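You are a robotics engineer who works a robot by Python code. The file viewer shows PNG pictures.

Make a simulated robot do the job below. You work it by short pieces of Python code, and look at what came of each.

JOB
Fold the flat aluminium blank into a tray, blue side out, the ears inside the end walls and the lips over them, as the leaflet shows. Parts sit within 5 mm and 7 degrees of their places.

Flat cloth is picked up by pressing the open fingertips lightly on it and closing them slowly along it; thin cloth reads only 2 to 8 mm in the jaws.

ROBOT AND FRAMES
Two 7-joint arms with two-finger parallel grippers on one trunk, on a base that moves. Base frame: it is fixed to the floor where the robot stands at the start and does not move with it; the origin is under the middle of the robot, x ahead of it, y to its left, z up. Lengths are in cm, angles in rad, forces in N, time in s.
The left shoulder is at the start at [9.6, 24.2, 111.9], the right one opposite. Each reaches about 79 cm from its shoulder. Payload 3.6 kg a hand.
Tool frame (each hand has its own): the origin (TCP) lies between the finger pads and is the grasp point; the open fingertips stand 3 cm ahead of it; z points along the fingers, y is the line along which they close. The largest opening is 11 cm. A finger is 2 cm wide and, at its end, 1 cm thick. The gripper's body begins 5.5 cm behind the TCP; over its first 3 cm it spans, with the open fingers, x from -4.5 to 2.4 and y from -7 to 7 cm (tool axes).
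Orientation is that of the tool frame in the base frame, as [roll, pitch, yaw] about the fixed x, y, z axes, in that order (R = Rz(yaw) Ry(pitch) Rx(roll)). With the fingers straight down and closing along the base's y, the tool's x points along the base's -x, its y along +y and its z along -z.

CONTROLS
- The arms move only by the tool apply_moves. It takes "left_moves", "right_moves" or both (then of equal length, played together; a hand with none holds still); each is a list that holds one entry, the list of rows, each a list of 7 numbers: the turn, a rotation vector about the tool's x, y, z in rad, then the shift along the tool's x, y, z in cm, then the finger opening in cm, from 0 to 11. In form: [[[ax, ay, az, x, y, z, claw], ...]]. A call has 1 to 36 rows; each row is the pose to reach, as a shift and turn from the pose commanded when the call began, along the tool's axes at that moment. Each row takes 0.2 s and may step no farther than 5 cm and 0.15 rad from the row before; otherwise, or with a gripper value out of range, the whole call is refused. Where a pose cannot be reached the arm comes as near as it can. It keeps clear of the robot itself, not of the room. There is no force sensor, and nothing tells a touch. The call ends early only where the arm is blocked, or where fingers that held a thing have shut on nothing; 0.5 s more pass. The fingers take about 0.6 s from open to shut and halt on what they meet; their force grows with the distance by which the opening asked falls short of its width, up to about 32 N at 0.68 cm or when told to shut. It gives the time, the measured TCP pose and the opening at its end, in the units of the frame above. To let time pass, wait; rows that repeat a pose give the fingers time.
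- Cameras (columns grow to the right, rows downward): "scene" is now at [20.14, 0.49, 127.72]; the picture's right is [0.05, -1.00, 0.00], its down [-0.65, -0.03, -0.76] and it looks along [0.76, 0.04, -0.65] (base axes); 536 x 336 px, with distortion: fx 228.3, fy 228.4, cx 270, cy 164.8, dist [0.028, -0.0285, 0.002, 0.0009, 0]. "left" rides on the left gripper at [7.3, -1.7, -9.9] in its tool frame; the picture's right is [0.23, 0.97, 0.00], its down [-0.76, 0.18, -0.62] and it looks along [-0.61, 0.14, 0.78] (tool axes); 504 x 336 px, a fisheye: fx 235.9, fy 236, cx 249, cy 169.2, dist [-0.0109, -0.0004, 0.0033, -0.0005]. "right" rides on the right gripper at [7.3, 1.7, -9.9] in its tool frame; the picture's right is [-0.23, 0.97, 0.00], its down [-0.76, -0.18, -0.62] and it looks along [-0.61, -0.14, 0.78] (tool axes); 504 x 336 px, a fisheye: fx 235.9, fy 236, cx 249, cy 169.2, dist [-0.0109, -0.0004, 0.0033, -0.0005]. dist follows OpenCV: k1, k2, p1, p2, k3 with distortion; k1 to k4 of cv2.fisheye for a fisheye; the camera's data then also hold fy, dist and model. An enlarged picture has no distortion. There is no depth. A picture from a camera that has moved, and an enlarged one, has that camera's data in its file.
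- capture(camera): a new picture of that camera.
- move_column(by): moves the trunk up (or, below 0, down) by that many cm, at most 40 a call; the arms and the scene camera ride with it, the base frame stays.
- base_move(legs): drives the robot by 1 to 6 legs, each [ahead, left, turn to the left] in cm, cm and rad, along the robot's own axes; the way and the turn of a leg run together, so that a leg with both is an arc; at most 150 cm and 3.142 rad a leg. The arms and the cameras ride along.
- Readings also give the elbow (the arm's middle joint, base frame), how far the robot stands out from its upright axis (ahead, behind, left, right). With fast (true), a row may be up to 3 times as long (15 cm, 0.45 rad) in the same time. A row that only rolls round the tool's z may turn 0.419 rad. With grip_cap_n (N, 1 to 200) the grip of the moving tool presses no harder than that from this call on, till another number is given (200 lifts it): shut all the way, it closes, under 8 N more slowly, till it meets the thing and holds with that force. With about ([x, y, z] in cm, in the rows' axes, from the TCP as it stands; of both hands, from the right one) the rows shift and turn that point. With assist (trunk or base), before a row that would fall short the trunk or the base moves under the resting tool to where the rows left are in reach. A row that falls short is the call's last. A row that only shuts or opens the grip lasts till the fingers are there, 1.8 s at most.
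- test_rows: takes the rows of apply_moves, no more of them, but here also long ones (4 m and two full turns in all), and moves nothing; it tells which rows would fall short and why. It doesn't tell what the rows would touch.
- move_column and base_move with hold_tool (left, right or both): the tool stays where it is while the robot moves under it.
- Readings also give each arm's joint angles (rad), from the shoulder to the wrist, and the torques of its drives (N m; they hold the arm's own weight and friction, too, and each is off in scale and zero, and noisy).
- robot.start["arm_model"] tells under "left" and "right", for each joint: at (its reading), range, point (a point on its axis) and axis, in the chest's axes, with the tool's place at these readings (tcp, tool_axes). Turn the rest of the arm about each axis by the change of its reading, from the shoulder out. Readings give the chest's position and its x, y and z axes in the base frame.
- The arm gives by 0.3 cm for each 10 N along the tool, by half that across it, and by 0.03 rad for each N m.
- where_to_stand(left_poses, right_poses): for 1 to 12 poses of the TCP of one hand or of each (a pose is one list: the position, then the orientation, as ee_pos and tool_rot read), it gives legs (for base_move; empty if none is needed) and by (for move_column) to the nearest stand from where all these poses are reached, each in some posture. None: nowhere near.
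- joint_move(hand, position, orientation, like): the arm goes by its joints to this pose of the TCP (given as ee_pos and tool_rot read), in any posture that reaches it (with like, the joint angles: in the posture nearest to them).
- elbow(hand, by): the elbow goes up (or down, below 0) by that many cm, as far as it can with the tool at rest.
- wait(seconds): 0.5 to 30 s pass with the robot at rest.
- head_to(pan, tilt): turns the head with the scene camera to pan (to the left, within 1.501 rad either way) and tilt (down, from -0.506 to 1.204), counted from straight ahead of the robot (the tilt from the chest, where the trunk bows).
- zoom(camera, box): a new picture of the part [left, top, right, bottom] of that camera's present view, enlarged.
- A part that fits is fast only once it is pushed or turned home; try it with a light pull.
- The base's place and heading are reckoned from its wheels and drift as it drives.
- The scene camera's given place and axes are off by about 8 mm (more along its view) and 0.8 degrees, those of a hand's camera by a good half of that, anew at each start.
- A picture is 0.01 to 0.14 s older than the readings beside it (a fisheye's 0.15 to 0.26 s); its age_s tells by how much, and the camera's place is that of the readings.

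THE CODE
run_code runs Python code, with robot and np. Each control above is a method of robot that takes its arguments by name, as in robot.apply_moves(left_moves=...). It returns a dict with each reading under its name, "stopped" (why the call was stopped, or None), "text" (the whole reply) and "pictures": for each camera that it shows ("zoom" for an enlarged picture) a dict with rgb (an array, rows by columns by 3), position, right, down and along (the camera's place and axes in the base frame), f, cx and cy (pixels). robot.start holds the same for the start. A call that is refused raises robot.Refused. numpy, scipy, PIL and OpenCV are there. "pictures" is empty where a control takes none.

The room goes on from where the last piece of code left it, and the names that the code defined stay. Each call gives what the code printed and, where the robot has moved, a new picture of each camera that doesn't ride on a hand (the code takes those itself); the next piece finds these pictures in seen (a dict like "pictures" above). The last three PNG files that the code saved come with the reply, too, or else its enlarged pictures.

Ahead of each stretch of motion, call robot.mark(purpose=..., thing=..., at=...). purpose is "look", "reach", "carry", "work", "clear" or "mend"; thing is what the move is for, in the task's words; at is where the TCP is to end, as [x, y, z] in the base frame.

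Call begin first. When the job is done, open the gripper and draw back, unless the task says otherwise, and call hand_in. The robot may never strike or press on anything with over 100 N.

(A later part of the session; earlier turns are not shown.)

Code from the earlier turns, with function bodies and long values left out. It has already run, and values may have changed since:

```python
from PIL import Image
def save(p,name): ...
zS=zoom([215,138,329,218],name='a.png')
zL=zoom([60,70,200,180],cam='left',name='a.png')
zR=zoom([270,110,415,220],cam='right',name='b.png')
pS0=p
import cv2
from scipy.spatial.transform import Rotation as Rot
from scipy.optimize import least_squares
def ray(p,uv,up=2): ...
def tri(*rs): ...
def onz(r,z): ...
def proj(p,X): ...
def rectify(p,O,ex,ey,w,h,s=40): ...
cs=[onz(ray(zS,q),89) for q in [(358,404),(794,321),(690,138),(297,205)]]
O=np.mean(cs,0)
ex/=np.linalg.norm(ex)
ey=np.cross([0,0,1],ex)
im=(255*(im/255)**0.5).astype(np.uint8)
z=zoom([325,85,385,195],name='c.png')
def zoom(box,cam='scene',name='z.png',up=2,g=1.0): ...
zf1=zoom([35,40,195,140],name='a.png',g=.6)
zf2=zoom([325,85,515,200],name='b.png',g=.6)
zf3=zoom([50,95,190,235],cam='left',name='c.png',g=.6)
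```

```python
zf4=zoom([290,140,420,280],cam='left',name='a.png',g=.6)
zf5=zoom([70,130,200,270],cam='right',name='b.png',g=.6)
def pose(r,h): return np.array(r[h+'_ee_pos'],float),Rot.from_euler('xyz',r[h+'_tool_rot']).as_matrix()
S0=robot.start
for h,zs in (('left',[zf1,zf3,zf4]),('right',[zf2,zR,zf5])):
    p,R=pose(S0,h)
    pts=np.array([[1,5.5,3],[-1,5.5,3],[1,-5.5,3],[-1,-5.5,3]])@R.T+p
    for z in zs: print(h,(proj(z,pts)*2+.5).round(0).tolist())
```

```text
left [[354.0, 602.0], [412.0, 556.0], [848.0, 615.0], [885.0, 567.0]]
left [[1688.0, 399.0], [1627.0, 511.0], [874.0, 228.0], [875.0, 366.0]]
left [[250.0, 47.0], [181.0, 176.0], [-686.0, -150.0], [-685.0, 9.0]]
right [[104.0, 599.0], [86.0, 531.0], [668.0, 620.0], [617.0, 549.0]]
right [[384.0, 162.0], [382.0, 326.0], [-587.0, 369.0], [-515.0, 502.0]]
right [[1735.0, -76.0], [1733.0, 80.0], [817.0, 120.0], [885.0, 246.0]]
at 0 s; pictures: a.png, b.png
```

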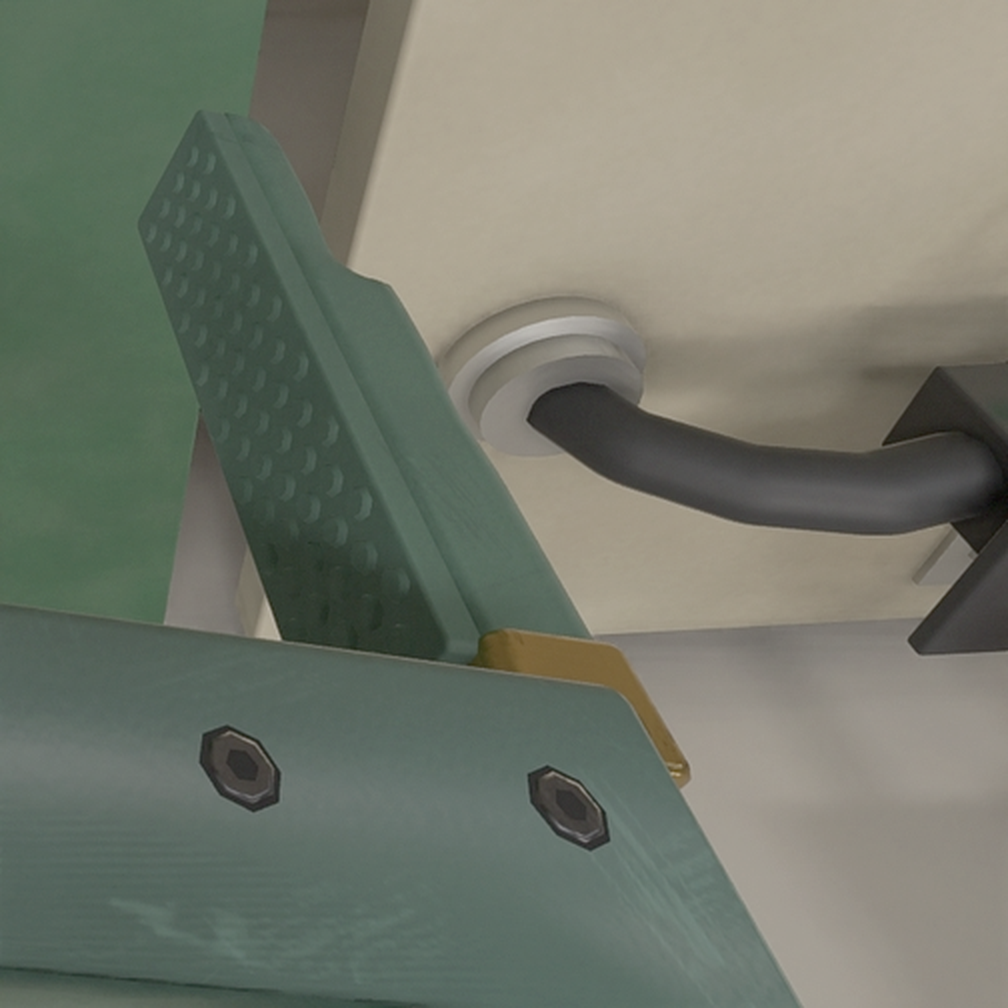

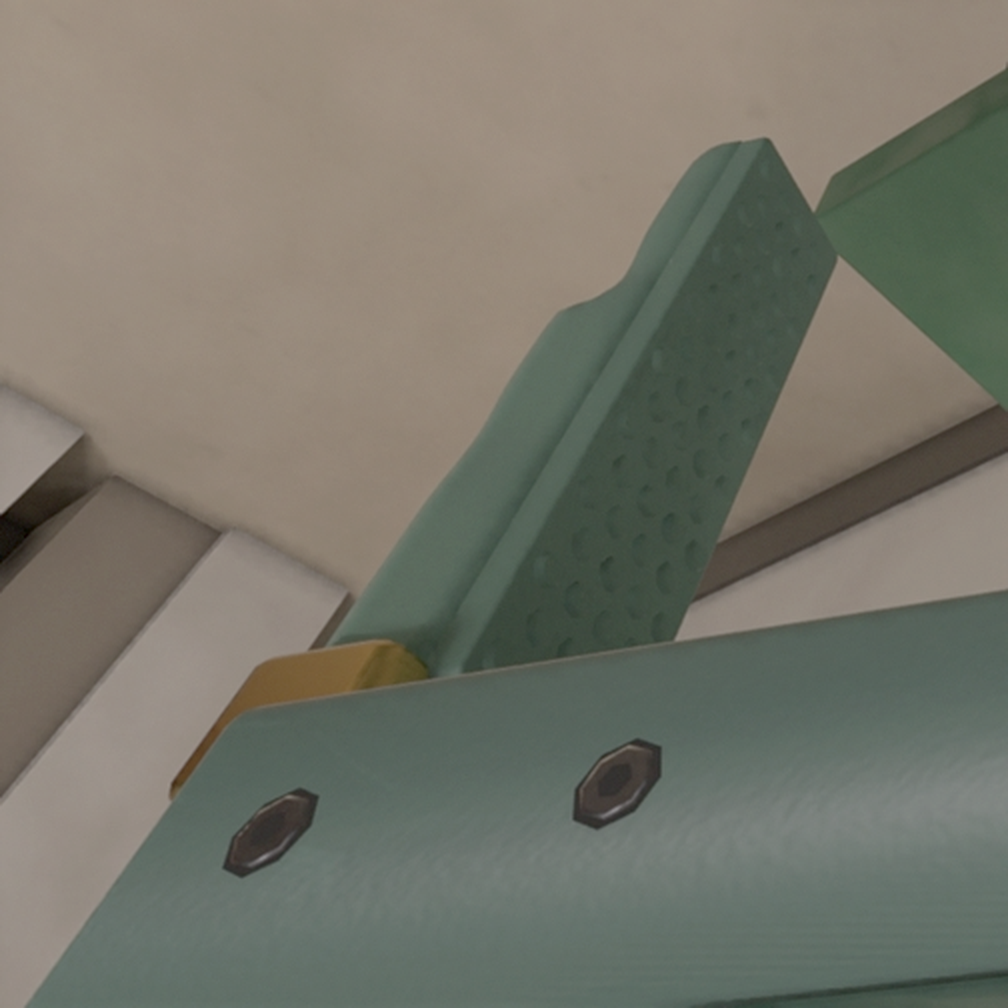

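```python
CAL={c:np.zeros(6) for c in ('scene','left','right')}
for z,c in ((zS,'scene'),(zL,'left'),(zR,'right'),(pS0,'scene'),(p0left,'left'),(p0right,'right')): z['cam']=c
def corr(p,cal=None):
    c=(cal or CAL)[p['cam']]; A=np.stack([p['right'],p['down'],p['along']],1)
    A2=A@Rot.from_rotvec(c[3:]).as_matrix(); q=dict(p); q['position']=np.array(p['position'])+A@c[:3]
    q['right'],q['down'],q['along']=A2.T; return q
T=lambda a,b:('t',a,b); Sx=lambda k:('s',k)
hobs=[(zf1,'left',[(T(1,1),(385,569)),(T(-1,1),(438,526)),(T(1,-1),(880,585)),(Sx(2),(112,134)),(Sx(1),(229,137)),(Sx(-1),(515,144)),(Sx(-2),(634,148))]),
(zf2,'right',[(T(1,1),(108,568)),(T(1,-1),(662,593)),(T(-1,-1),(616,530)),(Sx(2),(330,193)),(Sx(1),(471,198)),(Sx(-1),(819,210)),(Sx(-2),(964,215))]),
(zf3,'left',[(T(1,-1),(847,291)),(T(-1,-1),(850,415)),(Sx(-2),(482,881)),(Sx(-1),(872,928))]),
(zf4,'left',[(T(1,1),(201,110)),(T(-1,1),(136,222)),(Sx(1),(240,768)),(Sx(2),(568,808))]),
(zR,'right',[(T(1,1),(348,172)),(T(-1,1),(349,332)),(Sx(1),(253,922)),(Sx(2),(766,850))]),
(zf5,'right',[(T(1,-1),(768,137)),(T(-1,-1),(838,259)),(Sx(-2),(271,832)),(Sx(-1),(617,784))])]
bobs=[(zS,[('c',-1,-1,358,404),('c',1,-1,794,321),('c',1,1,690,138),('c',-1,1,297,205),('w',-1,-1,394,507),('w',1,-1,840,414),('w',-1,1,280,130),('w',1,1,646,72),('e',-1,-1,216,432),('e',-1,1,171,227),('e',1,-1,914,295),('e',1,1,804,121)]),
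(zL,[('c',-1,-1,706,471),('c',1,-1,331,510),('c',1,1,475,731),('c',-1,1,803,702),('w',-1,-1,650,349),('w',1,-1,257,391),('w',-1,1,833,783),('e',-1,-1,827,462),('e',-1,1,906,692),('e',1,-1,221,522),('e',1,1,376,736)]),
(zR,[('c',1,-1,221,547),('c',1,1,316,707),('w',1,-1,175,465),('w',-1,-1,595,265),('e',1,-1,112,596),('e',1,1,214,746),('e',-1,-1,775,300)])]
def res(x,pr=False):
    cal={'scene':x[0:6],'left':x[6:12],'right':x[12:18]}
    O=x[18:21]; yaw=x[21]; d={'c':x[22:24],'w':x[24:26],'e':x[26:28]}; sx,sz,s1,s2,tw,ty,tz=x[28:35]; TC=x[35:38]
    Rb=Rot.from_euler('z',yaw).as_matrix(); r=[]
    for z,h,ob in hobs:
        p,R=pose(S0,h); q=corr(z,cal)
        for k,uv in ob:
            X=np.array([k[1]*tw,k[2]*ty,tz]) if k[0]=='t' else np.array([sx,np.sign(k[1])*(s1 if abs(k[1])==1 else s2),sz])
            r+=list((proj(q,R@X+p)[0]*2+.5-uv)/3)
    for z,ob in bobs:
        q=corr(z,cal)
        for k,a,b,u,v in ob: r+=list((proj(q,O+Rb@[a*d[k][0],b*d[k][1],0])[0]*2+.5-(u,v))/2)
    for z,uv in ((zf5,(815,213)),(pS0,(845,427)),(p0left,(25,152))): r+=list((proj(corr(z,cal),TC)[0]*2+.5-uv)/2)
    if pr: print(np.round(r,1))
    r+=list(x[0:3]/.6)+list(x[3:6]/.01)+list(x[6:9]/.35)+list(x[9:12]/.006)+list(x[12:15]/.35)+list(x[15:18]/.006)
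    r+=[(tw-1)/.1,(ty-5.5)/.05,(tz-3)/.1]
    return np.array(r)
x0=np.r_[np.zeros(18),64,2.2,89,-1.25,6.65,4.55,6.45,8.6,10.6,4.55,2.3,-6.5,2.5,4.5,1,5.5,3,54.7,-32.8,85.3]
s=least_squares(res,x0); x=s.x; res(x,True); sd=np.sqrt(np.diag(np.linalg.inv(s.jac.T@s.jac)))
print(np.round(x[:18].reshape(3,6)*[1,1,1,57.3,57.3,57.3],2)); print(x[18:],np.degrees(x[21])); print(sd[18:]); xBA=x
CAL={'scene':x[0:6],'left':x[6:12],'right':x[12:18]}
print('leaflet BL',tri(ray(corr(pS0),(411,290)),ray(corr(p0left),(447,388))))
zt=x[37]
for n,uv in dict(tNL=(146,605),tFL=(271,227),lBL=(411,290),lBR=(656,254)).items(): print(n,onz(ray(corr(pS0),uv),zt))
```

```text
[-0.2 -0.3  0.2 -0.4  0.  -0.1  0.   0.1 -0.1  0.  -0.2  0.  -0.3 -0.4  0.3  0.7  0.3  0.1 -0.1 -0.6  0.1  0.4  0.   0.2 -0.3 -0.1 -0.5 -0.3 -0.2
  1.1 -0.2  0.7 -0.1  0.2 -0.3 -0.  -0.9 -0.2  0.4  0.9  0.2 -0.4  0.6 -0.6 -0.5 -0.4 -0.4 -0.9  0.2  0.3 -0.2  0.2 -0.2 -0.4 -0.2 -0.9 -0.   0.2
  0.5 -0.1  0.1  0.7 -0.5 -0.2 -0.4 -0.   0.3 -0.   0.3 -0.   0.4  0.2 -0.1  0.4  0.4 -0.4 -0.  -0.3  0.   0.5  1.1 -0.  -0.7 -0.6  0.6  0.4 -0.3
 -0.4  0.1 -0.6  0.1 -0.2  0.5 -0.1  0.2 -0.   0.2 -0.1 -0.3 -0.1 -0.3 -0.3 -0.5  0.1  0.3  0.4 -0.4 -0.1  0.1  0.1  0.6 -0.7  0.   0.3 -0.1  0.3
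  0.3 -0.2  0.3  1.  -0.   0.8 -0.6  1.1  0.1 -1.4]
[[-0.54  0.4  -0.57 -0.34  0.32 -0.41]
 [ 0.5  -0.66 -0.55  0.02 -0.02  0.07]
 [ 0.41 -0.19  0.11 -0.27  0.29  0.37]]
[ 62.92   2.39  88.99  -1.24   6.58   4.56   6.43   8.49  10.6    4.49   2.3   -6.41   2.51   4.58   0.96   5.57   2.99  53.43 -31.88  85.81] -71.16472283551855
[0.13 0.04 0.15 0.   0.03 0.03 0.03 0.04 0.03 0.03 0.04 0.1  0.01 0.02 0.01 0.02 0.09 0.32 0.34 0.52]
leaflet BL (array([76.25, 23.76, 86.13]), array([0.04, 0.04]))
tNL [31.57 33.96 85.81]
tFL [95.14 55.56 85.81]
lBL [76.75 23.92 85.81]
lBR [ 90.2  -16.    85.81]
at 0 s; pictures: none, as the robot has not moved
```

```python
BO=xBA[18:21].copy(); BR=Rot.from_euler('z',xBA[21]).as_matrix()
def W(p): return BO+BR@np.array(p,float)
def B(p): return BR.T@(np.array(p,float)-BO)
Z=np.array([0,0,1.])
def hookR(h,e,yaw=0):
    # tray frame; left hand points to +X, right to -X; camera on robot's side; yaw about Z
    s=1 if h=='left' else -1; e=np.radians(e)
    z=np.array([s*np.cos(e),0,-np.sin(e)]); x=np.array([0,-1.,0]); y=np.cross(z,x)
    return Rot.from_euler('z',np.radians(yaw)).as_matrix()@np.stack([x,y,z],1)
def hookP(h,tip,R,w,cx=0):
    s=1 if h=='left' else -1   # lower finger: +y for left, -y for right
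    return np.array(tip,float)-R@np.array([cx,s*w/2,3.])
def P6(p,R): return list(map(float,np.r_[W(p),Rot.from_matrix(BR@R).as_euler('xyz')]))
print(hookR('left',35),hookR('right',35))
def hk(h,tip,e=35,yaw=0,w=2.5,cx=0):
    R=hookR(h,e,yaw); return hookP(h,tip,R,w,cx),R
Lp=[(np.array([0,0,3.]),hookR('left',90)),(np.array([0,0,10.]),hookR('left',90)),hk('left',(-8.7,-6.8,-1)),hk('left',(-8.7,6.8,-1)),hk('left',(-5,7.5,-1),yaw=-25),hk('left',(-3,-7.5,-1),yaw=35),hk('left',(-6.6,0,3))]
Rp=[(np.array([0,0,3.]),hookR('right',90)),(np.array([0,0,10.]),hookR('right',90)),hk('right',(10,-6.8,-1)),hk('right',(11,6.8,-1)),hk('right',(6.5,6.8,2.3)),hk('right',(13.5,0,-1)),hk('right',(6.6,0,3))]
print(robot.where_to_stand(left_poses=[P6(*q) for q in Lp],right_poses=[P6(*q) for q in Rp]))
for h,Q in (('left',Lp),('right',Rp)):
    print(h,np.array([W(p-19*R[:,2]) for p,R in Q]))
# leaflet lean and table legs
q=corr(pS0)
for n,uv,X in (('TL',(372,79),B([76.25,23.76,86.1])[0]),('TR',(641,66),B([90,-16,86])[0])):
    o,d=ray(q,uv); o=B(o); d=BR.T@d; print(n,o+d*(X-o[0])/d[0])
print('leg NR foot',onz(ray(q,(655,640)),0),B(onz(ray(q,(655,640)),0)),B([53.4,-31.9,86]),B([31.6,34,86]),B([0,0,0]))
```

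```text
[[ 0.   -0.57  0.82]
 [-1.    0.    0.  ]
 [ 0.   -0.82 -0.57]] [[ 0.   -0.57 -0.82]
 [-1.    0.    0.  ]
 [ 0.    0.82 -0.57]]
{'stopped': None, 'text': 'legs: [[22.5, 0.0, 0.0], [0.0, 0.0, 0.262]]\nby: 10.0', 'legs': [[22.5, 0.0, 0.0], [0.0, 0.0, 0.262]], 'by': 10.0, 'pictures': {}}
left [[ 62.92   2.39 110.99]
 [ 62.92   2.39 117.99]
 [ 48.09  24.81 101.64]
 [ 60.96  29.2  101.64]
 [ 70.26  26.75 101.64]
 [ 40.89  13.02 101.64]
 [ 55.21  25.02 105.64]]
right [[ 62.92   2.39 110.99]
 [ 62.92   2.39 117.99]
 [ 65.3  -25.65 101.64]
 [ 78.5  -22.2  101.64]
 [ 77.04 -17.94 104.94]
 [ 72.87 -26.76 101.64]
 [ 70.64 -20.23 105.64]]
TL [-15.92  37.6   22.76]
TR [26.15 35.19 23.08]
leg NR foot [ 56.54 -25.63   0.  ] [ 24.46 -15.09 -88.99] [ 29.38 -20.08  -2.99] [-40.03 -19.44  -2.99] [-18.05 -60.33 -88.99]
at 0 s; pictures: scene
```

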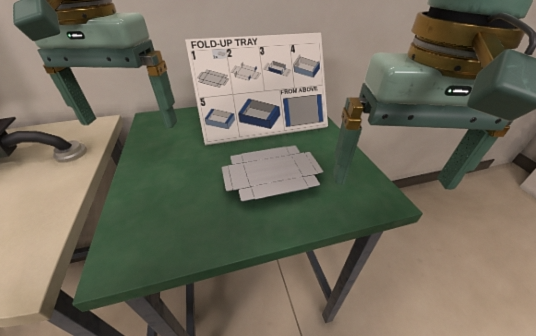

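```python
AM=robot.start['arm_model']
def fk(h,q,full=False):
    m=AM[h]; R=np.eye(3); t=np.zeros(3); pts=[]; axs=[]
    for i in range(7):
        a=np.array(m['axis'][i]); a=a/np.linalg.norm(a); p=np.array(m['point'][i])
        pts.append(R@p+t); axs.append(R@a)
        Ri=Rot.from_rotvec(a*(q[i]-m['at'][i])).as_matrix()
        t=t+R@(p-Ri@p); R=R@Ri
    P=R@np.array(m['tcp'])+t; RT=R@np.array(m['tool_axes']).T
    return (P,RT,np.array(pts),np.array(axs)) if full else (P,RT)
C0=np.array(S0['chest position']); CA0=np.array(S0['chest axes']).T
for h in ('left','right'):
    P,RT=fk(h,S0[h+'_joint angles']); print(C0+CA0@P,Rot.from_matrix(CA0@RT).as_euler('xyz'))
def ik(h,P,RT,q0):
    rg=np.array(AM[h]['range']); q0=np.clip(q0,rg[:,0]+.02,rg[:,1]-.02)
    def f(q):
        p,R=fk(h,q); return np.r_[p-P,20*Rot.from_matrix(R.T@RT).as_rotvec(),.05*(q-q0),1.*np.maximum(0,.25-np.minimum(q-rg[:,0],rg[:,1]-q))]
    s=least_squares(f,q0,bounds=(rg[:,0],rg[:,1])); q=s.x
    return q,np.linalg.norm(s.fun[:6]),np.min(np.minimum(q-rg[:,0],rg[:,1]-q))
for st in [(-3,-46,18.8),(-4,-43,18.8)]:
    b=W([st[0],st[1],0]); b[2]=0; Rh=Rot.from_euler('z',st[2],degrees=True).as_matrix(); C=b+Rh@(C0-[.29,0,0]); CA=Rh@CA0
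    print(st,b)
    for h,Q in (('left',Lp),('right',Rp)):
        q=np.array(S0[h+'_joint angles'])
        for p,R in Q:
            q,e,m=ik(h,CA.T@(W(p)-C),CA.T@BR@R,q); print(h,q,round(e,2),round(m,2),B(C+CA@fk(h,q,True)[2][3]))
```

```text
[ 47.21  22.42 113.75] [-3.14  0.    3.14]
[ 39.21 -12.31 112.1 ] [-3.14 -0.    3.14]
(-3, -46, 18.8) [18.42 -9.62  0.  ]
left [ 1.91  0.12 -1.74  1.61  2.2  -1.69  1.99] 0.0 0.52 [-28.07  -5.61  26.28]
left [ 2.05  0.12 -1.69  1.59  2.39 -1.79  2.  ] 0.0 0.47 [-28.16  -6.45  30.81]
left [ 1.36  1.01 -1.46  2.23  1.92 -0.74  1.15] 0.0 0.28 [-52.03 -19.19  15.33]
left [ 1.38  0.75 -1.33  1.66  2.3  -1.03  0.87] 0.0 0.56 [-46.4  -13.7   13.82]
left [ 1.41  0.42 -1.23  1.19  2.61 -1.64  0.67] 0.0 0.25 [-37.35  -8.85  12.84]
left [ 2.18  0.36 -2.44  2.51  2.75  1.06  0.21] 0.15 0.0 [-36.28  -8.31  32.37]
left [ 2.03  0.78 -2.08  2.    2.62 -0.49  0.6 ] 0.0 0.25 [-47.39 -13.2   27.23]
right [ 1.95  0.3  -1.79  1.78 -1.95  1.65 -2.19] 0.0 0.7 [27.74 -6.44 27.18]
right [ 2.08  0.31 -1.72  1.75 -1.85  1.77 -2.28] 0.0 0.71 [27.91 -7.35 31.27]
right [ 1.28  1.22 -1.37  2.21 -1.34  0.85 -2.76] 0.0 0.24 [ 49.52 -24.84  16.94]
right [ 1.12  0.85 -0.94  1.65 -1.57  1.35 -3.  ] 0.35 0.0 [ 43.06 -18.15  10.38]
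right [ 1.23  0.78 -1.01  1.69 -1.58  1.3  -2.86] 0.01 0.15 [ 41.48 -15.72  11.65]
right [ 0.87  1.02 -0.75  1.91 -1.56  1.33 -2.97] 0.02 0.03 [ 46.7  -24.04   9.93]
right [ 1.01  0.87 -0.8   2.   -1.71  1.33 -2.68] 0.0 0.32 [ 43.64 -19.8    9.14]
(-4, -43, 18.8) [20.93 -7.7   0.  ]
left [ 1.92  0.1  -1.74  1.7   2.19 -1.68  2.09] 0.0 0.5 [-28.46  -2.64  26.57]
left [ 2.06  0.11 -1.68  1.68  2.39 -1.77  2.09] 0.0 0.47 [-28.64  -3.55  31.19]
left [ 1.37  1.02 -1.51  2.34  1.75 -0.69  1.3 ] 0.0 0.17 [-53.18 -16.39  15.37]
left [ 1.36  0.79 -1.34  1.8   2.2  -0.95  0.95] 0.0 0.66 [-48.35 -11.57  13.72]
left [ 1.42  0.49 -1.31  1.37  2.59 -1.49  0.68] 0.0 0.27 [-40.28  -6.48  13.25]
left [ 0.22  0.12 -0.62  2.51  0.94 -1.83  2.01] 1.9 0.0 [-30.28 -30.98  -8.28]
left [ 0.7   0.33 -0.39  2.12  1.96 -1.93  1.65] 0.0 0.4 [-37.38 -17.34  -2.21]
right [ 1.94  0.35 -1.77  1.92 -1.97  1.65 -2.1 ] 0.0 0.6 [28.23 -3.8  27.13]
right [ 2.08  0.36 -1.69  1.89 -1.87  1.77 -2.19] 0.0 0.62 [28.47 -4.74 31.22]
right [ 1.24  1.32 -1.37  2.31 -1.34  0.81 -2.77] 0.0 0.21 [ 49.65 -24.43  17.89]
right [ 1.04  0.93 -0.88  1.77 -1.55  1.33 -2.99] 0.02 0.01 [ 43.82 -17.53  10.29]
right [ 1.16  0.87 -0.96  1.83 -1.58  1.28 -2.81] 0.0 0.2 [ 42.39 -14.91  11.37]
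right [ 0.72  1.08 -0.62  2.02 -1.56  1.31 -2.96] 0.02 0.04 [ 46.96 -23.87   9.99]
right [ 0.89  0.92 -0.69  2.12 -1.74  1.34 -2.65] 0.0 0.35 [ 43.89 -19.26   8.43]
at 0 s; pictures: none, as the robot has not moved
```

```python
e=43
Lp=[(np.array([0,0,3.]),hookR('left',90)),(np.array([0,0,10.]),hookR('left',90)),hk('left',(-8.7,-6.8,-1),e),hk('left',(-8.7,6.8,-1),e),hk('left',(-3,7.5,-1),e,yaw=-30),hk('left',(-6.6,0,3),e),hk('left',(-2,-7.5,-1),e,yaw=30)]
Rp=[(np.array([0,0,3.]),hookR('right',90)),(np.array([0,0,10.]),hookR('right',90)),hk('right',(10,-6.8,-1),e),hk('right',(11,6.8,-1),e),hk('right',(6.5,6.8,2.3),e),hk('right',(13.5,0,-1),e),hk('right',(6.6,0,3),e),hk('right',(2,-7.5,-1),e,yaw=-30)]
for st in [(-3,-50,18.8),(-6,-49,14)]:
    b=W([st[0],st[1],0]); b[2]=0; Rh=Rot.from_euler('z',st[2],degrees=True).as_matrix(); C=b+Rh@(C0-[.29,0,0]); CA=Rh@CA0
    print(st,b)
    for h,Q in (('left',Lp),('right',Rp)):
        q=np.array(S0[h+'_joint angles'])
        for p,R in Q:
            q,er,m=ik(h,CA.T@(W(p)-C),CA.T@BR@R,q); print(h,q,round(er,2),round(m,2),B(C+CA@fk(h,q,True)[2][3]))
```

```text
(-3, -50, 18.8) [ 14.63 -10.91   0.  ]
left [ 1.9   0.09 -1.75  1.44  2.23 -1.7   1.85] 0.0 0.49 [-27.02  -9.57  26.01]
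left [ 2.04  0.09 -1.71  1.42  2.41 -1.81  1.87] 0.0 0.46 [-27.01 -10.32  30.34]
left [ 1.46  0.89 -1.46  2.1   1.95 -0.94  1.29] 0.0 0.41 [-49.68 -19.96  16.23]
left [ 1.47  0.63 -1.35  1.48  2.27 -1.19  0.97] 0.0 0.59 [-43.13 -14.87  15.24]
left [ 1.53  0.18 -1.26  0.81  2.61 -1.85  0.64] 0.0 0.25 [-29.92 -10.35  15.75]
left [ 1.38  0.69 -1.17  1.83  2.08 -1.26  1.33] 0.0 0.68 [-45.   -16.6   13.83]
left [ 1.01  0.56 -1.08  2.32  1.17 -1.47  2.42] 0.0 0.19 [-41.71 -20.01   4.39]
right [ 1.94  0.26 -1.81  1.6  -1.91  1.65 -2.33] 0.0 0.67 [ 26.59 -10.21  27.14]
right [ 2.08  0.27 -1.76  1.58 -1.84  1.77 -2.41] 0.0 0.59 [ 26.65 -11.08  31.21]
right [ 1.57  1.1  -1.59  2.09 -1.42  0.93 -2.66] 0.0 0.34 [ 47.7  -24.52  19.26]
right [ 1.37  0.78 -1.19  1.48 -1.57  1.36 -3.  ] 0.32 0.0 [ 41.11 -18.2   14.23]
right [ 1.46  0.7  -1.23  1.51 -1.57  1.35 -2.88] 0.01 0.12 [ 39.18 -16.16  15.69]
right [ 1.24  0.98 -1.1   1.79 -1.57  1.31 -2.92] 0.02 0.08 [ 45.69 -23.44  13.94]
right [ 1.34  0.84 -1.12  1.84 -1.67  1.31 -2.67] 0.0 0.33 [ 42.63 -19.61  14.32]
right [ 1.02  0.82 -1.07  2.39 -2.62  1.27 -1.56] 0.01 0.12 [ 42.15 -22.98   7.88]
(-6, -49, 14) [14.61 -7.75  0.  ]
left [ 1.91  0.13 -1.76  1.5   2.22 -1.69  1.95] 0.0 0.53 [-27.83  -6.65  26.32]
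left [ 2.05  0.13 -1.72  1.48  2.4  -1.79  1.97] 0.0 0.46 [-27.92  -7.45  30.68]
left [ 1.49  0.95 -1.51  2.2   1.8  -0.85  1.44] 0.0 0.31 [-51.25 -16.14  17.01]
left [ 1.47  0.73 -1.37  1.62  2.19 -1.09  1.06] 0.0 0.68 [-45.83 -12.12  15.64]
left [ 1.51  0.32 -1.31  1.03  2.58 -1.69  0.68] 0.0 0.28 [-34.04  -7.67  15.47]
left [ 1.42  0.78 -1.24  1.94  2.   -1.14  1.42] 0.0 0.57 [-47.28 -13.26  15.12]
left [ 1.04  0.58 -1.15  2.38  1.09 -1.51  2.59] 0.01 0.14 [-42.43 -15.48   5.14]
right [ 1.95  0.24 -1.8   1.61 -1.91  1.64 -2.38] 0.0 0.62 [ 25.98 -11.63  27.24]
right [ 2.08  0.24 -1.75  1.59 -1.83  1.76 -2.47] 0.0 0.53 [ 25.99 -12.52  31.33]
right [ 1.42  1.05 -1.4   2.04 -1.47  1.08 -2.77] 0.0 0.24 [ 45.83 -27.03  16.96]
right [ 1.42  0.73 -1.24  1.47 -1.57  1.37 -3.  ] 1.32 0.0 [ 39.52 -19.73  14.72]
right [ 1.48  0.64 -1.23  1.44 -1.57  1.41 -2.97] 0.02 0.03 [ 37.26 -17.51  15.69]
right [ 1.28  0.92 -1.13  1.73 -1.57  1.38 -3.  ] 0.23 0.0 [ 43.61 -24.89  13.82]
right [ 1.4   0.8  -1.19  1.79 -1.6   1.33 -2.77] 0.0 0.24 [ 41.15 -21.22  15.12]
right [ 0.97  0.79 -0.99  2.37 -2.54  1.29 -1.71] 0.01 0.15 [ 40.66 -26.17   6.7 ]
at 0 s; pictures: none, as the robot has not moved
```

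```python
b=W([-0.5,-48,0])[:2]-np.array([.29,.02]); th=np.radians(19)+.003
b=Rot.from_euler('z',.003).as_matrix()[:2,:2]@b
M=np.array([[np.sin(th),-(1-np.cos(th))],[1-np.cos(th),np.sin(th)]])/th
al=np.linalg.solve(M,b); print(al,th)
robot.mark(purpose='reach',thing='aluminium blank',at=list(map(float,W([-23,-1,24.7]))))
S=robot.base_move(legs=[[float(al[0]),float(al[1]),float(th)]]); print(S['text'])
def box(cam,pts,m=6):
    p=robot.capture(camera=cam)['pictures'][cam]; p['cam']=cam
    uv=proj(corr(p),np.array([W(q) for q in pts])); H,Wd=p['rgb'].shape[:2]
    return [max(0,uv[:,0].min()-m),max(0,uv[:,1].min()-m),min(Wd,uv[:,0].max()+m),min(H,uv[:,1].max()+m)]
ALL=[(a*12.5,b*9,0) for a in(-1,1) for b in (-1,1)]
V1={c:zoom(box(c,ALL),cam=c,name=c+'.png') for c in ('scene','left','right')}
```

```text
[ 14.81 -15.34] 0.33461255787892263
clock: 2.7
left_ee_pos: [54.27, 24.41, 113.75]
left_tool_rot: [-3.141, 0.0, -2.803]
left_gripper_width: 11.01
left_joint angles: [2.403, 0.78, -1.726, 1.742, 2.843, -2.222, 1.768]
left_joint torques: [12.68, -2.85, 6.71, -4.43, 0.02, 0.15, 0.06]
left_elbow: [29.97, 38.83, 125.65]
right_ee_pos: [58.19, -11.03, 112.23]
right_tool_rot: [-3.14, -0.001, -2.801]
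right_gripper_width: 11.0
right_joint angles: [2.403, 0.623, -1.623, 2.0, -1.653, 2.016, -2.426]
right_joint torques: [11.52, -0.85, 6.29, -2.68, -0.03, -0.1, 0.04]
right_elbow: [60.17, -39.78, 127.62]
trunk travel left (down, up): [-23.6, 52.7]
robot x, y, heading: [17.21, -12.7, 0.338]
stands out: [52.7, 30.9, 51.0, 46.1]
chest position: [24.19, -10.01, 112.28]
chest axes: [[0.9217, 0.3255, -0.211], [-0.333, 0.9429, 0.0], [0.1989, 0.0702, 0.9775]]
head pan, tilt: [0.052, 0.702]
at 3 s; pictures: scene, scene.png, left.png, right.png
```

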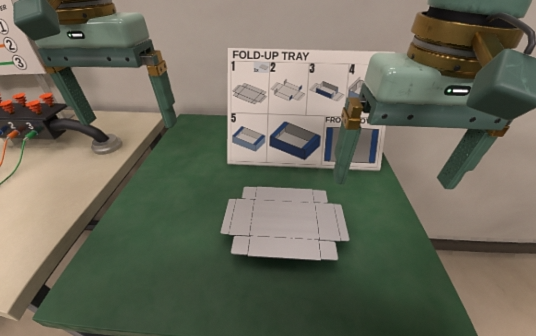

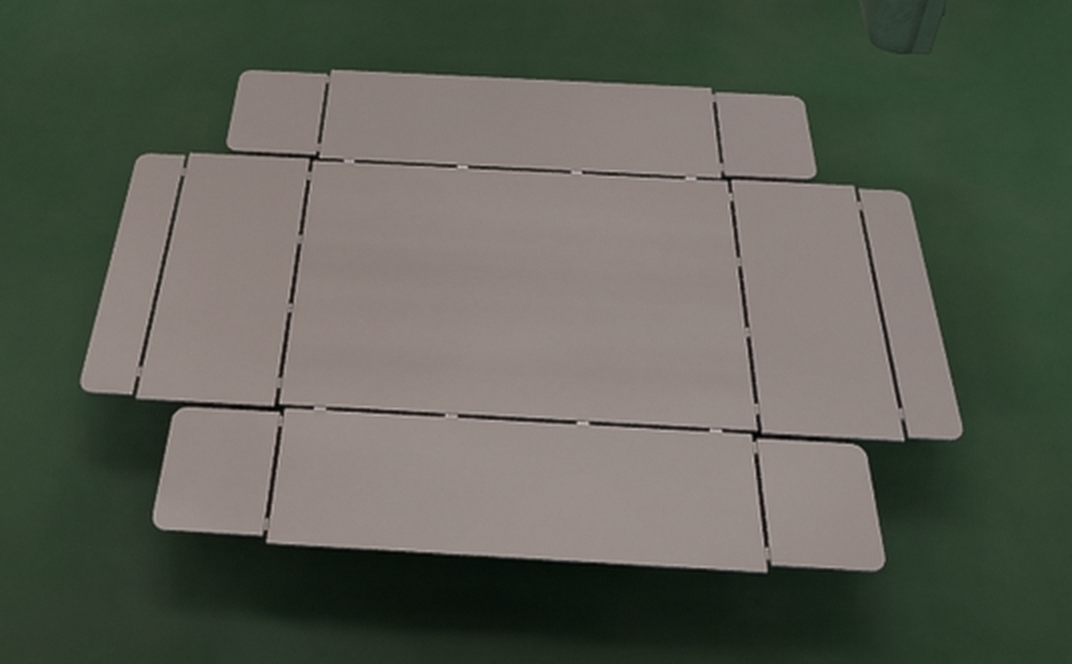

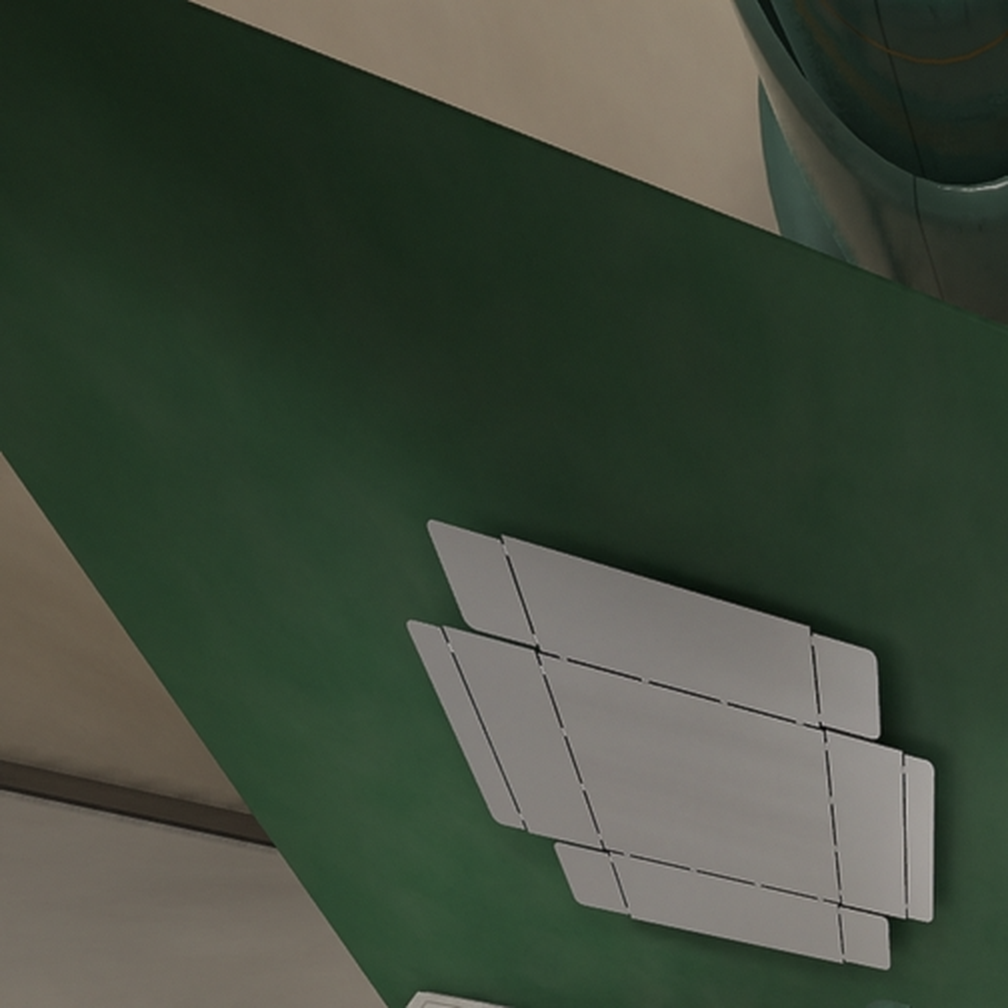

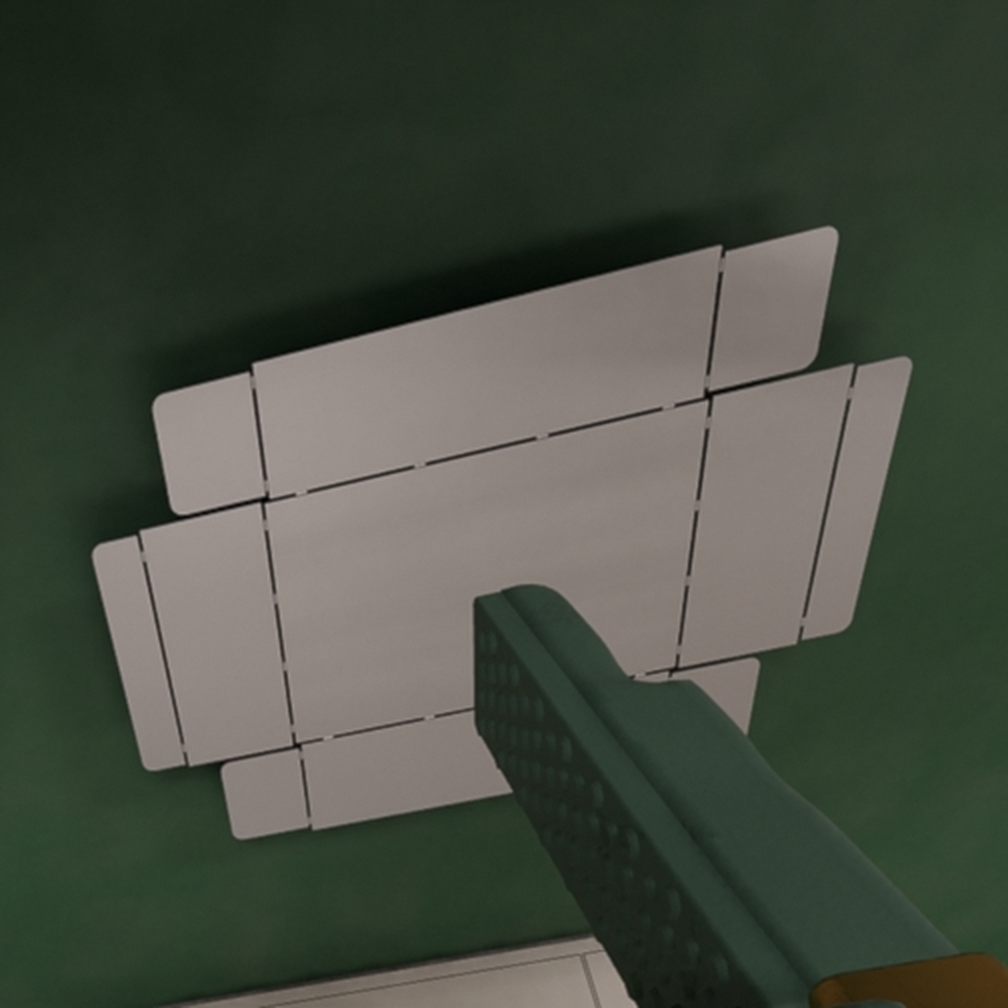

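```python
bobs2=[(V1['scene'],[('c',-1,-1,278,406),('c',1,-1,759,433),('c',1,1,729,180),('c',-1,1,311,159),('w',-1,-1,267,542),('w',1,-1,767,571),('w',-1,1,331,70),('w',1,1,711,88),('e',-1,-1,137,398),('e',-1,1,190,153),('e',1,-1,904,440),('e',1,1,855,186)]),
(V1['left'],[('c',-1,-1,824,728),('c',1,-1,538,652),('c',1,1,605,851),('c',-1,1,841,904),('w',-1,-1,809,626),('w',1,-1,503,535),('w',-1,1,843,963),('w',1,1,631,918),('e',-1,-1,902,750),('e',-1,1,905,918),('e',1,-1,444,626),('e',1,1,528,833)]),
(V1['right'],[('c',1,-1,264,501),('c',1,1,295,746),('c',-1,-1,710,396),('c',-1,1,677,668),('w',1,-1,253,363),('w',-1,-1,721,245),('w',1,1,313,830),('e',1,-1,140,531),('e',1,1,190,766),('e',-1,-1,853,363),('e',-1,1,798,643)])]
def res2(x,pr=False):
    r=list(res(x[:38])); cal={'scene':x[0:6],'left':x[6:12],'right':x[12:18]}
    d={'c':x[22:24],'w':x[24:26],'e':x[26:28]}; O=np.r_[x[38:40],x[20]]; Rb=Rot.from_euler('z',x[40]).as_matrix(); n=len(r)
    for z,ob in bobs2:
        q=corr(z,cal)
        for k,a,b,u,v in ob: r+=list((proj(q,O+Rb@[a*d[k][0],b*d[k][1],0])[0]*2+.5-(u,v))/3)
    if pr: print(np.round(r[n:],1))
    return np.array(r)
s=least_squares(res2,np.r_[xBA,xBA[18:20],xBA[21]]); x=s.x; res2(x,True); sd=np.sqrt(np.diag(np.linalg.inv(s.jac.T@s.jac)))
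print(np.round(x[:18].reshape(3,6)*[1,1,1,57.3,57.3,57.3],2)); print(x[18:],np.degrees(x[40])); print(sd[18:]); xBA2=x
CAL={'scene':x[0:6],'left':x[6:12],'right':x[12:18]}
BO=np.r_[x[38:40],x[20]]; BR=Rot.from_euler('z',x[40]).as_matrix()
Image.fromarray(rectify(corr(V1['scene']),BO,BR[:,0],BR[:,1],13,9,50)).save('a.png')
```

```text
[-0.   0.7 -0.2  0.4 -0.5 -0.4  0.8 -0.2 -0.3  0.5  0.3  0.5  0.1  0.1  0.   0.  -0.5  0.2 -0.2  0.1  0.4  0.3 -0.2 -0.  -0.1  0.7  0.3  0.3  1.1
  0.5  0.1  0.5  0.2  0.8  0.1  0.9  0.5  0.4  1.2  0.5  0.1  0.8  0.5  0.6  0.4  0.9  1.4  0.5 -0.1 -0.7  0.3 -1.  -1.  -0.4 -1.7 -0.2 -0.2 -0.1
 -0.5 -0.2 -0.4 -0.9 -0.1 -0.5 -0.3 -0.8 -0.6 -0.1 -1.6 -0.4]
[[-0.51  0.56 -0.55 -0.02  0.3  -0.47]
 [ 0.52 -0.74 -0.55 -0.31 -0.11  0.02]
 [ 0.4  -0.26  0.1  -0.55  0.33  0.37]]
[ 63.01   2.4   89.16  -1.24   6.61   4.55   6.42   8.5   10.6    4.5    2.35  -6.4    2.51   4.58   0.96   5.56   2.97  53.58 -31.9   85.87  62.79
   2.79  -1.23] -70.68434873635516
[0.11 0.03 0.14 0.   0.02 0.02 0.02 0.03 0.03 0.02 0.03 0.1  0.01 0.02 0.01 0.02 0.09 0.32 0.34 0.51 0.08 0.03 0.  ]
at 3 s; pictures: a.png
```

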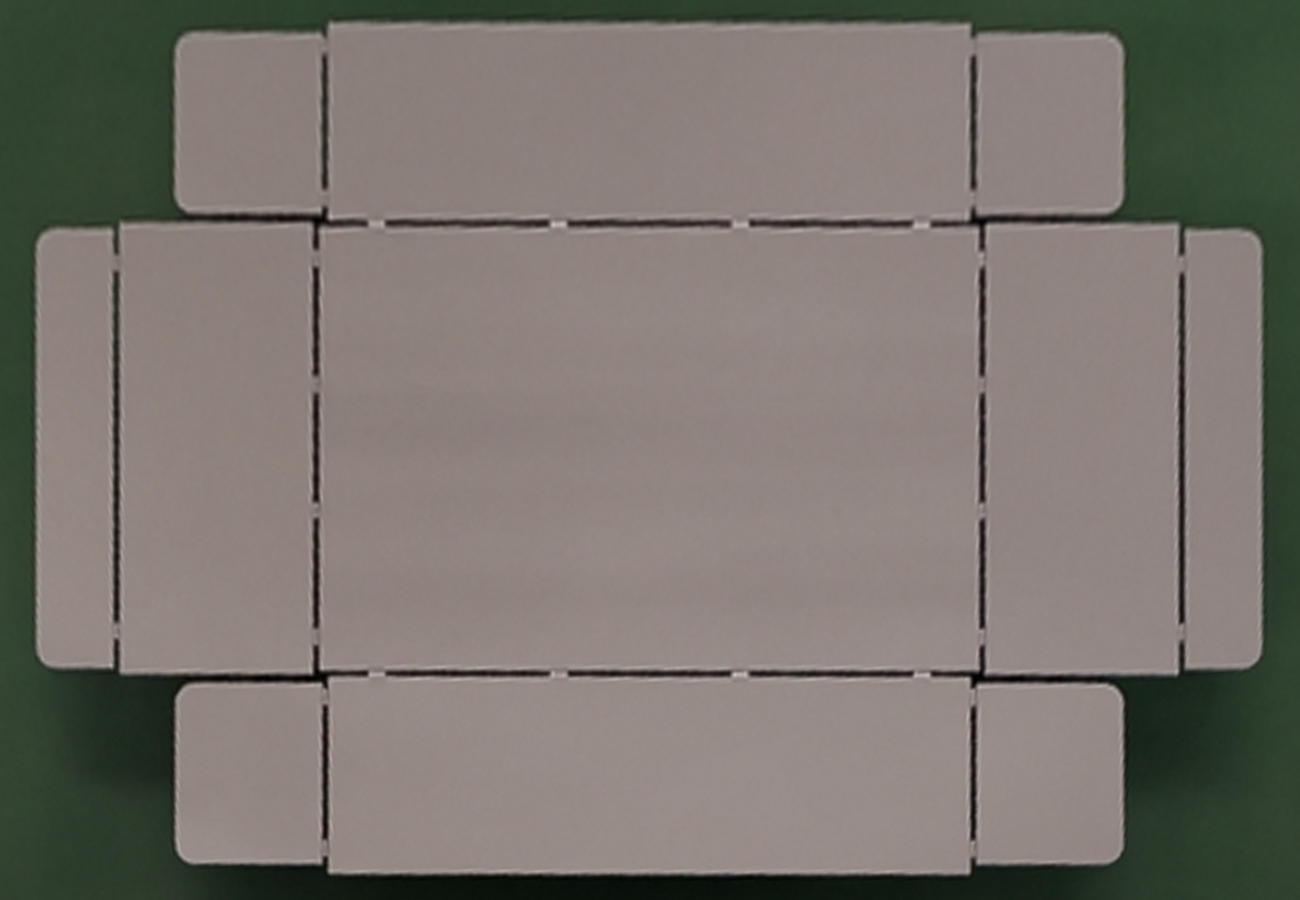

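```python
from scipy.interpolate import PchipInterpolator
from scipy.spatial.transform import Slerp
CMD={h:[*pose(S,h),11.0] for h in ('left','right')}
def curB(h): return B(CMD[h][0]),BR.T@CMD[h][1],CMD[h][2]
def path(start,wps,n=None,v=3.0,om=.11,ease=True):
    Q=[start]+list(wps); P=np.array([q[0] for q in Q],float); Rs=Rot.from_matrix(np.array([q[1] for q in Q])); ws=[q[2] for q in Q]
    d=[max(np.linalg.norm(P[i+1]-P[i])/v,(Rs[i].inv()*Rs[i+1]).magnitude()/om,.05) for i in range(len(Q)-1)]
    t=np.r_[0,np.cumsum(d)]
    if n is None: n=max(1,int(np.ceil(t[-1]*(1.2 if ease else 1))))
    u=np.arange(1,n+1)/n
    if ease: u=.55*u+.45*(3*u*u-2*u**3)
    u=np.clip(u*t[-1],0,t[-1]); f=PchipInterpolator(t,P); sl=Slerp(t,Rs)
    return [(f(a),sl(a).as_matrix(),float(np.interp(a,t,ws))) for a in u]
def rows(h,Q):
    p0,R0,_=CMD[h]
    return [[list(map(float,np.r_[Rot.from_matrix(R0.T@BR@R).as_rotvec(),R0.T@(W(p)-p0),w])) for p,R,w in Q]]
def status(r):
    for h in ('left','right'):
        p,R=pose(r,h); print(h,'at',B(p),'err',BR.T@(p-CMD[h][0]),'rot deg',np.degrees(BR.T@Rot.from_matrix(R@CMD[h][1].T).as_rotvec()),'w',r[h+'_gripper_width'],'\n   q',np.array(r[h+'_joint angles']),'tau',np.array(r[h+'_joint torques']))
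    print('t',r['clock'],'stopped',r['stopped'],'chest',r['chest position'])
LOG=[]
def go(left=None,right=None,test=False,**kw):
    global S
    D={h:list(Q) for h,Q in (('left',left),('right',right)) if Q}
    n=max(len(Q) for Q in D.values())
    for Q in D.values(): Q+=[Q[-1]]*(n-len(Q))
    a={h+'_moves':rows(h,Q) for h,Q in D.items()}
    if test: print(n,robot.test_rows(**a)['text']); return
    r=robot.apply_moves(**a,**kw); S=r
    for h,Q in D.items(): CMD[h]=[W(Q[-1][0]),BR@Q[-1][1],Q[-1][2]]
    LOG.append(({k:v for k,v in r.items() if k!='pictures'},{h:list(CMD[h]) for h in CMD})); status(r)
    if r['stopped']: print(r['text']); raise RuntimeError('stopped')
    return r
def H(h,tip,e=43,yaw=0,w=2.5,cx=0):
    R=hookR(h,e,yaw); return hookP(h,tip,R,w,cx),R,w
RV=hookR('left',90)
def HV(x,y,z,w=6.5): return np.array([x,y,z+3.]),RV,w
Lq=path(curB('left'),[HV(-5,0,9,7.5),HV(0,0,1.2)],n=14)
Rq=path(curB('right'),[H('right',(14,-6.8,6),e=52,w=4),H('right',(10.6,-6.8,0.4))],n=14)
go(Lq,Rq,test=True)
# hinged model
ANG={k:0. for k in ['sN','sF','eL','eR','lL','lR','NL','NR','FL','FR']}
def rotab(P,o,ax,a): return (np.array(P,float)-o)@Rot.from_rotvec(np.array(ax,float)*np.radians(a)).as_matrix().T+o
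ZH=-.05
def panels(A,z=0):
    out={'floor':np.array([(-6.6,-4.44,z),(6.6,-4.44,z),(6.6,4.44,z),(-6.6,4.44,z)])}
    for n,sy in (('N',-1),('F',1)):
        f=lambda P:rotab(P,np.array([0,sy*4.5,ZH]),(sy,0,0),A['s'+n])
        out['s'+n]=f([(-6.42,sy*4.56,z),(-6.42,sy*8.5,z),(6.42,sy*8.5,z),(6.42,sy*4.56,z)])
        for m,sx in (('L',-1),('R',1)):
            out[n+m]=f(rotab([(sx*6.54,sy*4.7,z),(sx*9.48,sy*4.7,z),(sx*9.48,sy*8.3,z),(sx*6.54,sy*8.3,z)],np.array([sx*6.48,0,ZH]),(0,-sx,0),A[n+m]))
    for m,sx in (('L',-1),('R',1)):
        f=lambda P:rotab(P,np.array([sx*6.66,0,ZH]),(0,-sx,0),A['e'+m])
        out['e'+m]=f([(sx*6.72,-4.5,z),(sx*10.6,-4.5,z),(sx*10.6,4.5,z),(sx*6.72,4.5,z)])
        out['l'+m]=f(rotab([(sx*10.72,-4.4,z),(sx*12.26,-4.4,z),(sx*12.26,4.4,z),(sx*10.72,4.4,z)],np.array([sx*10.66,0,ZH]),(0,-sx,0),A['l'+m]))
    return out
def overlay(z,name,A=None,up=2,g=.75,hands=True):
    a=(255*(np.asarray(z['rgb'])/255.)**g).astype(np.uint8); im=np.array(Image.fromarray(a).resize((a.shape[1]*up,a.shape[0]*up),Image.LANCZOS)); q=corr(z)
    def dots(Pw,col,step=.35):
        for i in range(len(Pw)):
            a_,b_=Pw[i],Pw[(i+1)%len(Pw)]; n=max(2,int(np.linalg.norm(b_-a_)/step))
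            for u in proj(q,a_+np.outer(np.arange(n)/n,b_-a_)):
                u=(u+.5)*up-.5
                if np.all(np.abs(u)<5000): cv2.circle(im,(int(u[0]*8),int(u[1]*8)),8,col,-1,cv2.LINE_AA,3)
    for k,P in panels(A or ANG).items(): dots(P@BR.T+BO,(255,0,0))
    if hands:
        for h in ('left','right'):
            p,R=pose(S,h); w=S[h+'_gripper_width']/2
            for s in (-1,1): dots(np.array([(1,s*w,1),(1,s*w,3),(-1,s*w,3),(-1,s*w,1)])@R.T+p,(255,255,0),.25)
    Image.fromarray(im).save(name)
def look(pts=None,cams=('scene','left','right'),ov=True,m=6):
    V={}
    for c in cams:
        P=pts[c] if isinstance(pts,dict) else (pts if pts is not None else np.vstack(list(panels(ANG).values())))
        V[c]=zoom(box(c,P,m),cam=c,name=None if ov else c+'.png',g=.75)
        if ov: overlay(V[c],c+'.png')
    return V
```

```text
14 every row is in reach
at 3 s; pictures: scene
```

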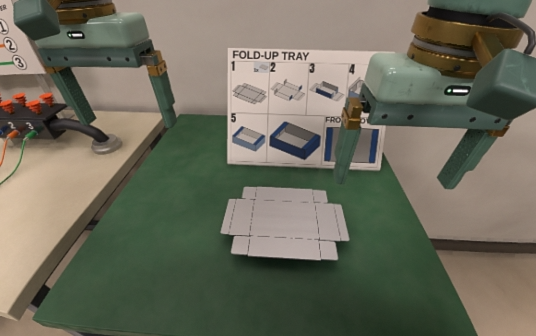

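```python
def mark(pu,th,Q): robot.mark(purpose=pu,thing=th,at=list(map(float,W(Q[-1][0]))))
mark('reach','aluminium blank: floor and near right ear',Rq)
go(Lq,Rq)
V2=look({'scene':ALL,'left':[(-7,-5,0),(7,5,0),(7,-5,0),(-7,5,0)],'right':[(4,-9,0),(13,-9,0),(4,2,0),(13,2,0)]})
```

```text
left at [0.12 0.01 4.18] err [ 0.12  0.01 -0.02] rot deg [-0.17  0.15  0.03] w 6.51 
   q [ 1.94  0.17 -1.74  1.6   2.25 -1.71  1.92] tau [17.02  1.18  7.38 -2.91  0.07  0.19  0.02]
right at [12.02 -6.72  3.25] err [ 0.08  0.08 -0.11] rot deg [-0.23  0.25 -0.15] w 2.5 
   q [ 1.58  1.11 -1.57  2.2  -1.49  0.91 -2.51] tau [10.83  1.77  6.96  1.86  0.3  -0.32  0.04]
t 6.0 stopped None chest [24.2, -10.0, 112.31]
at 6 s; pictures: scene, scene.png, left.png, right.png
```

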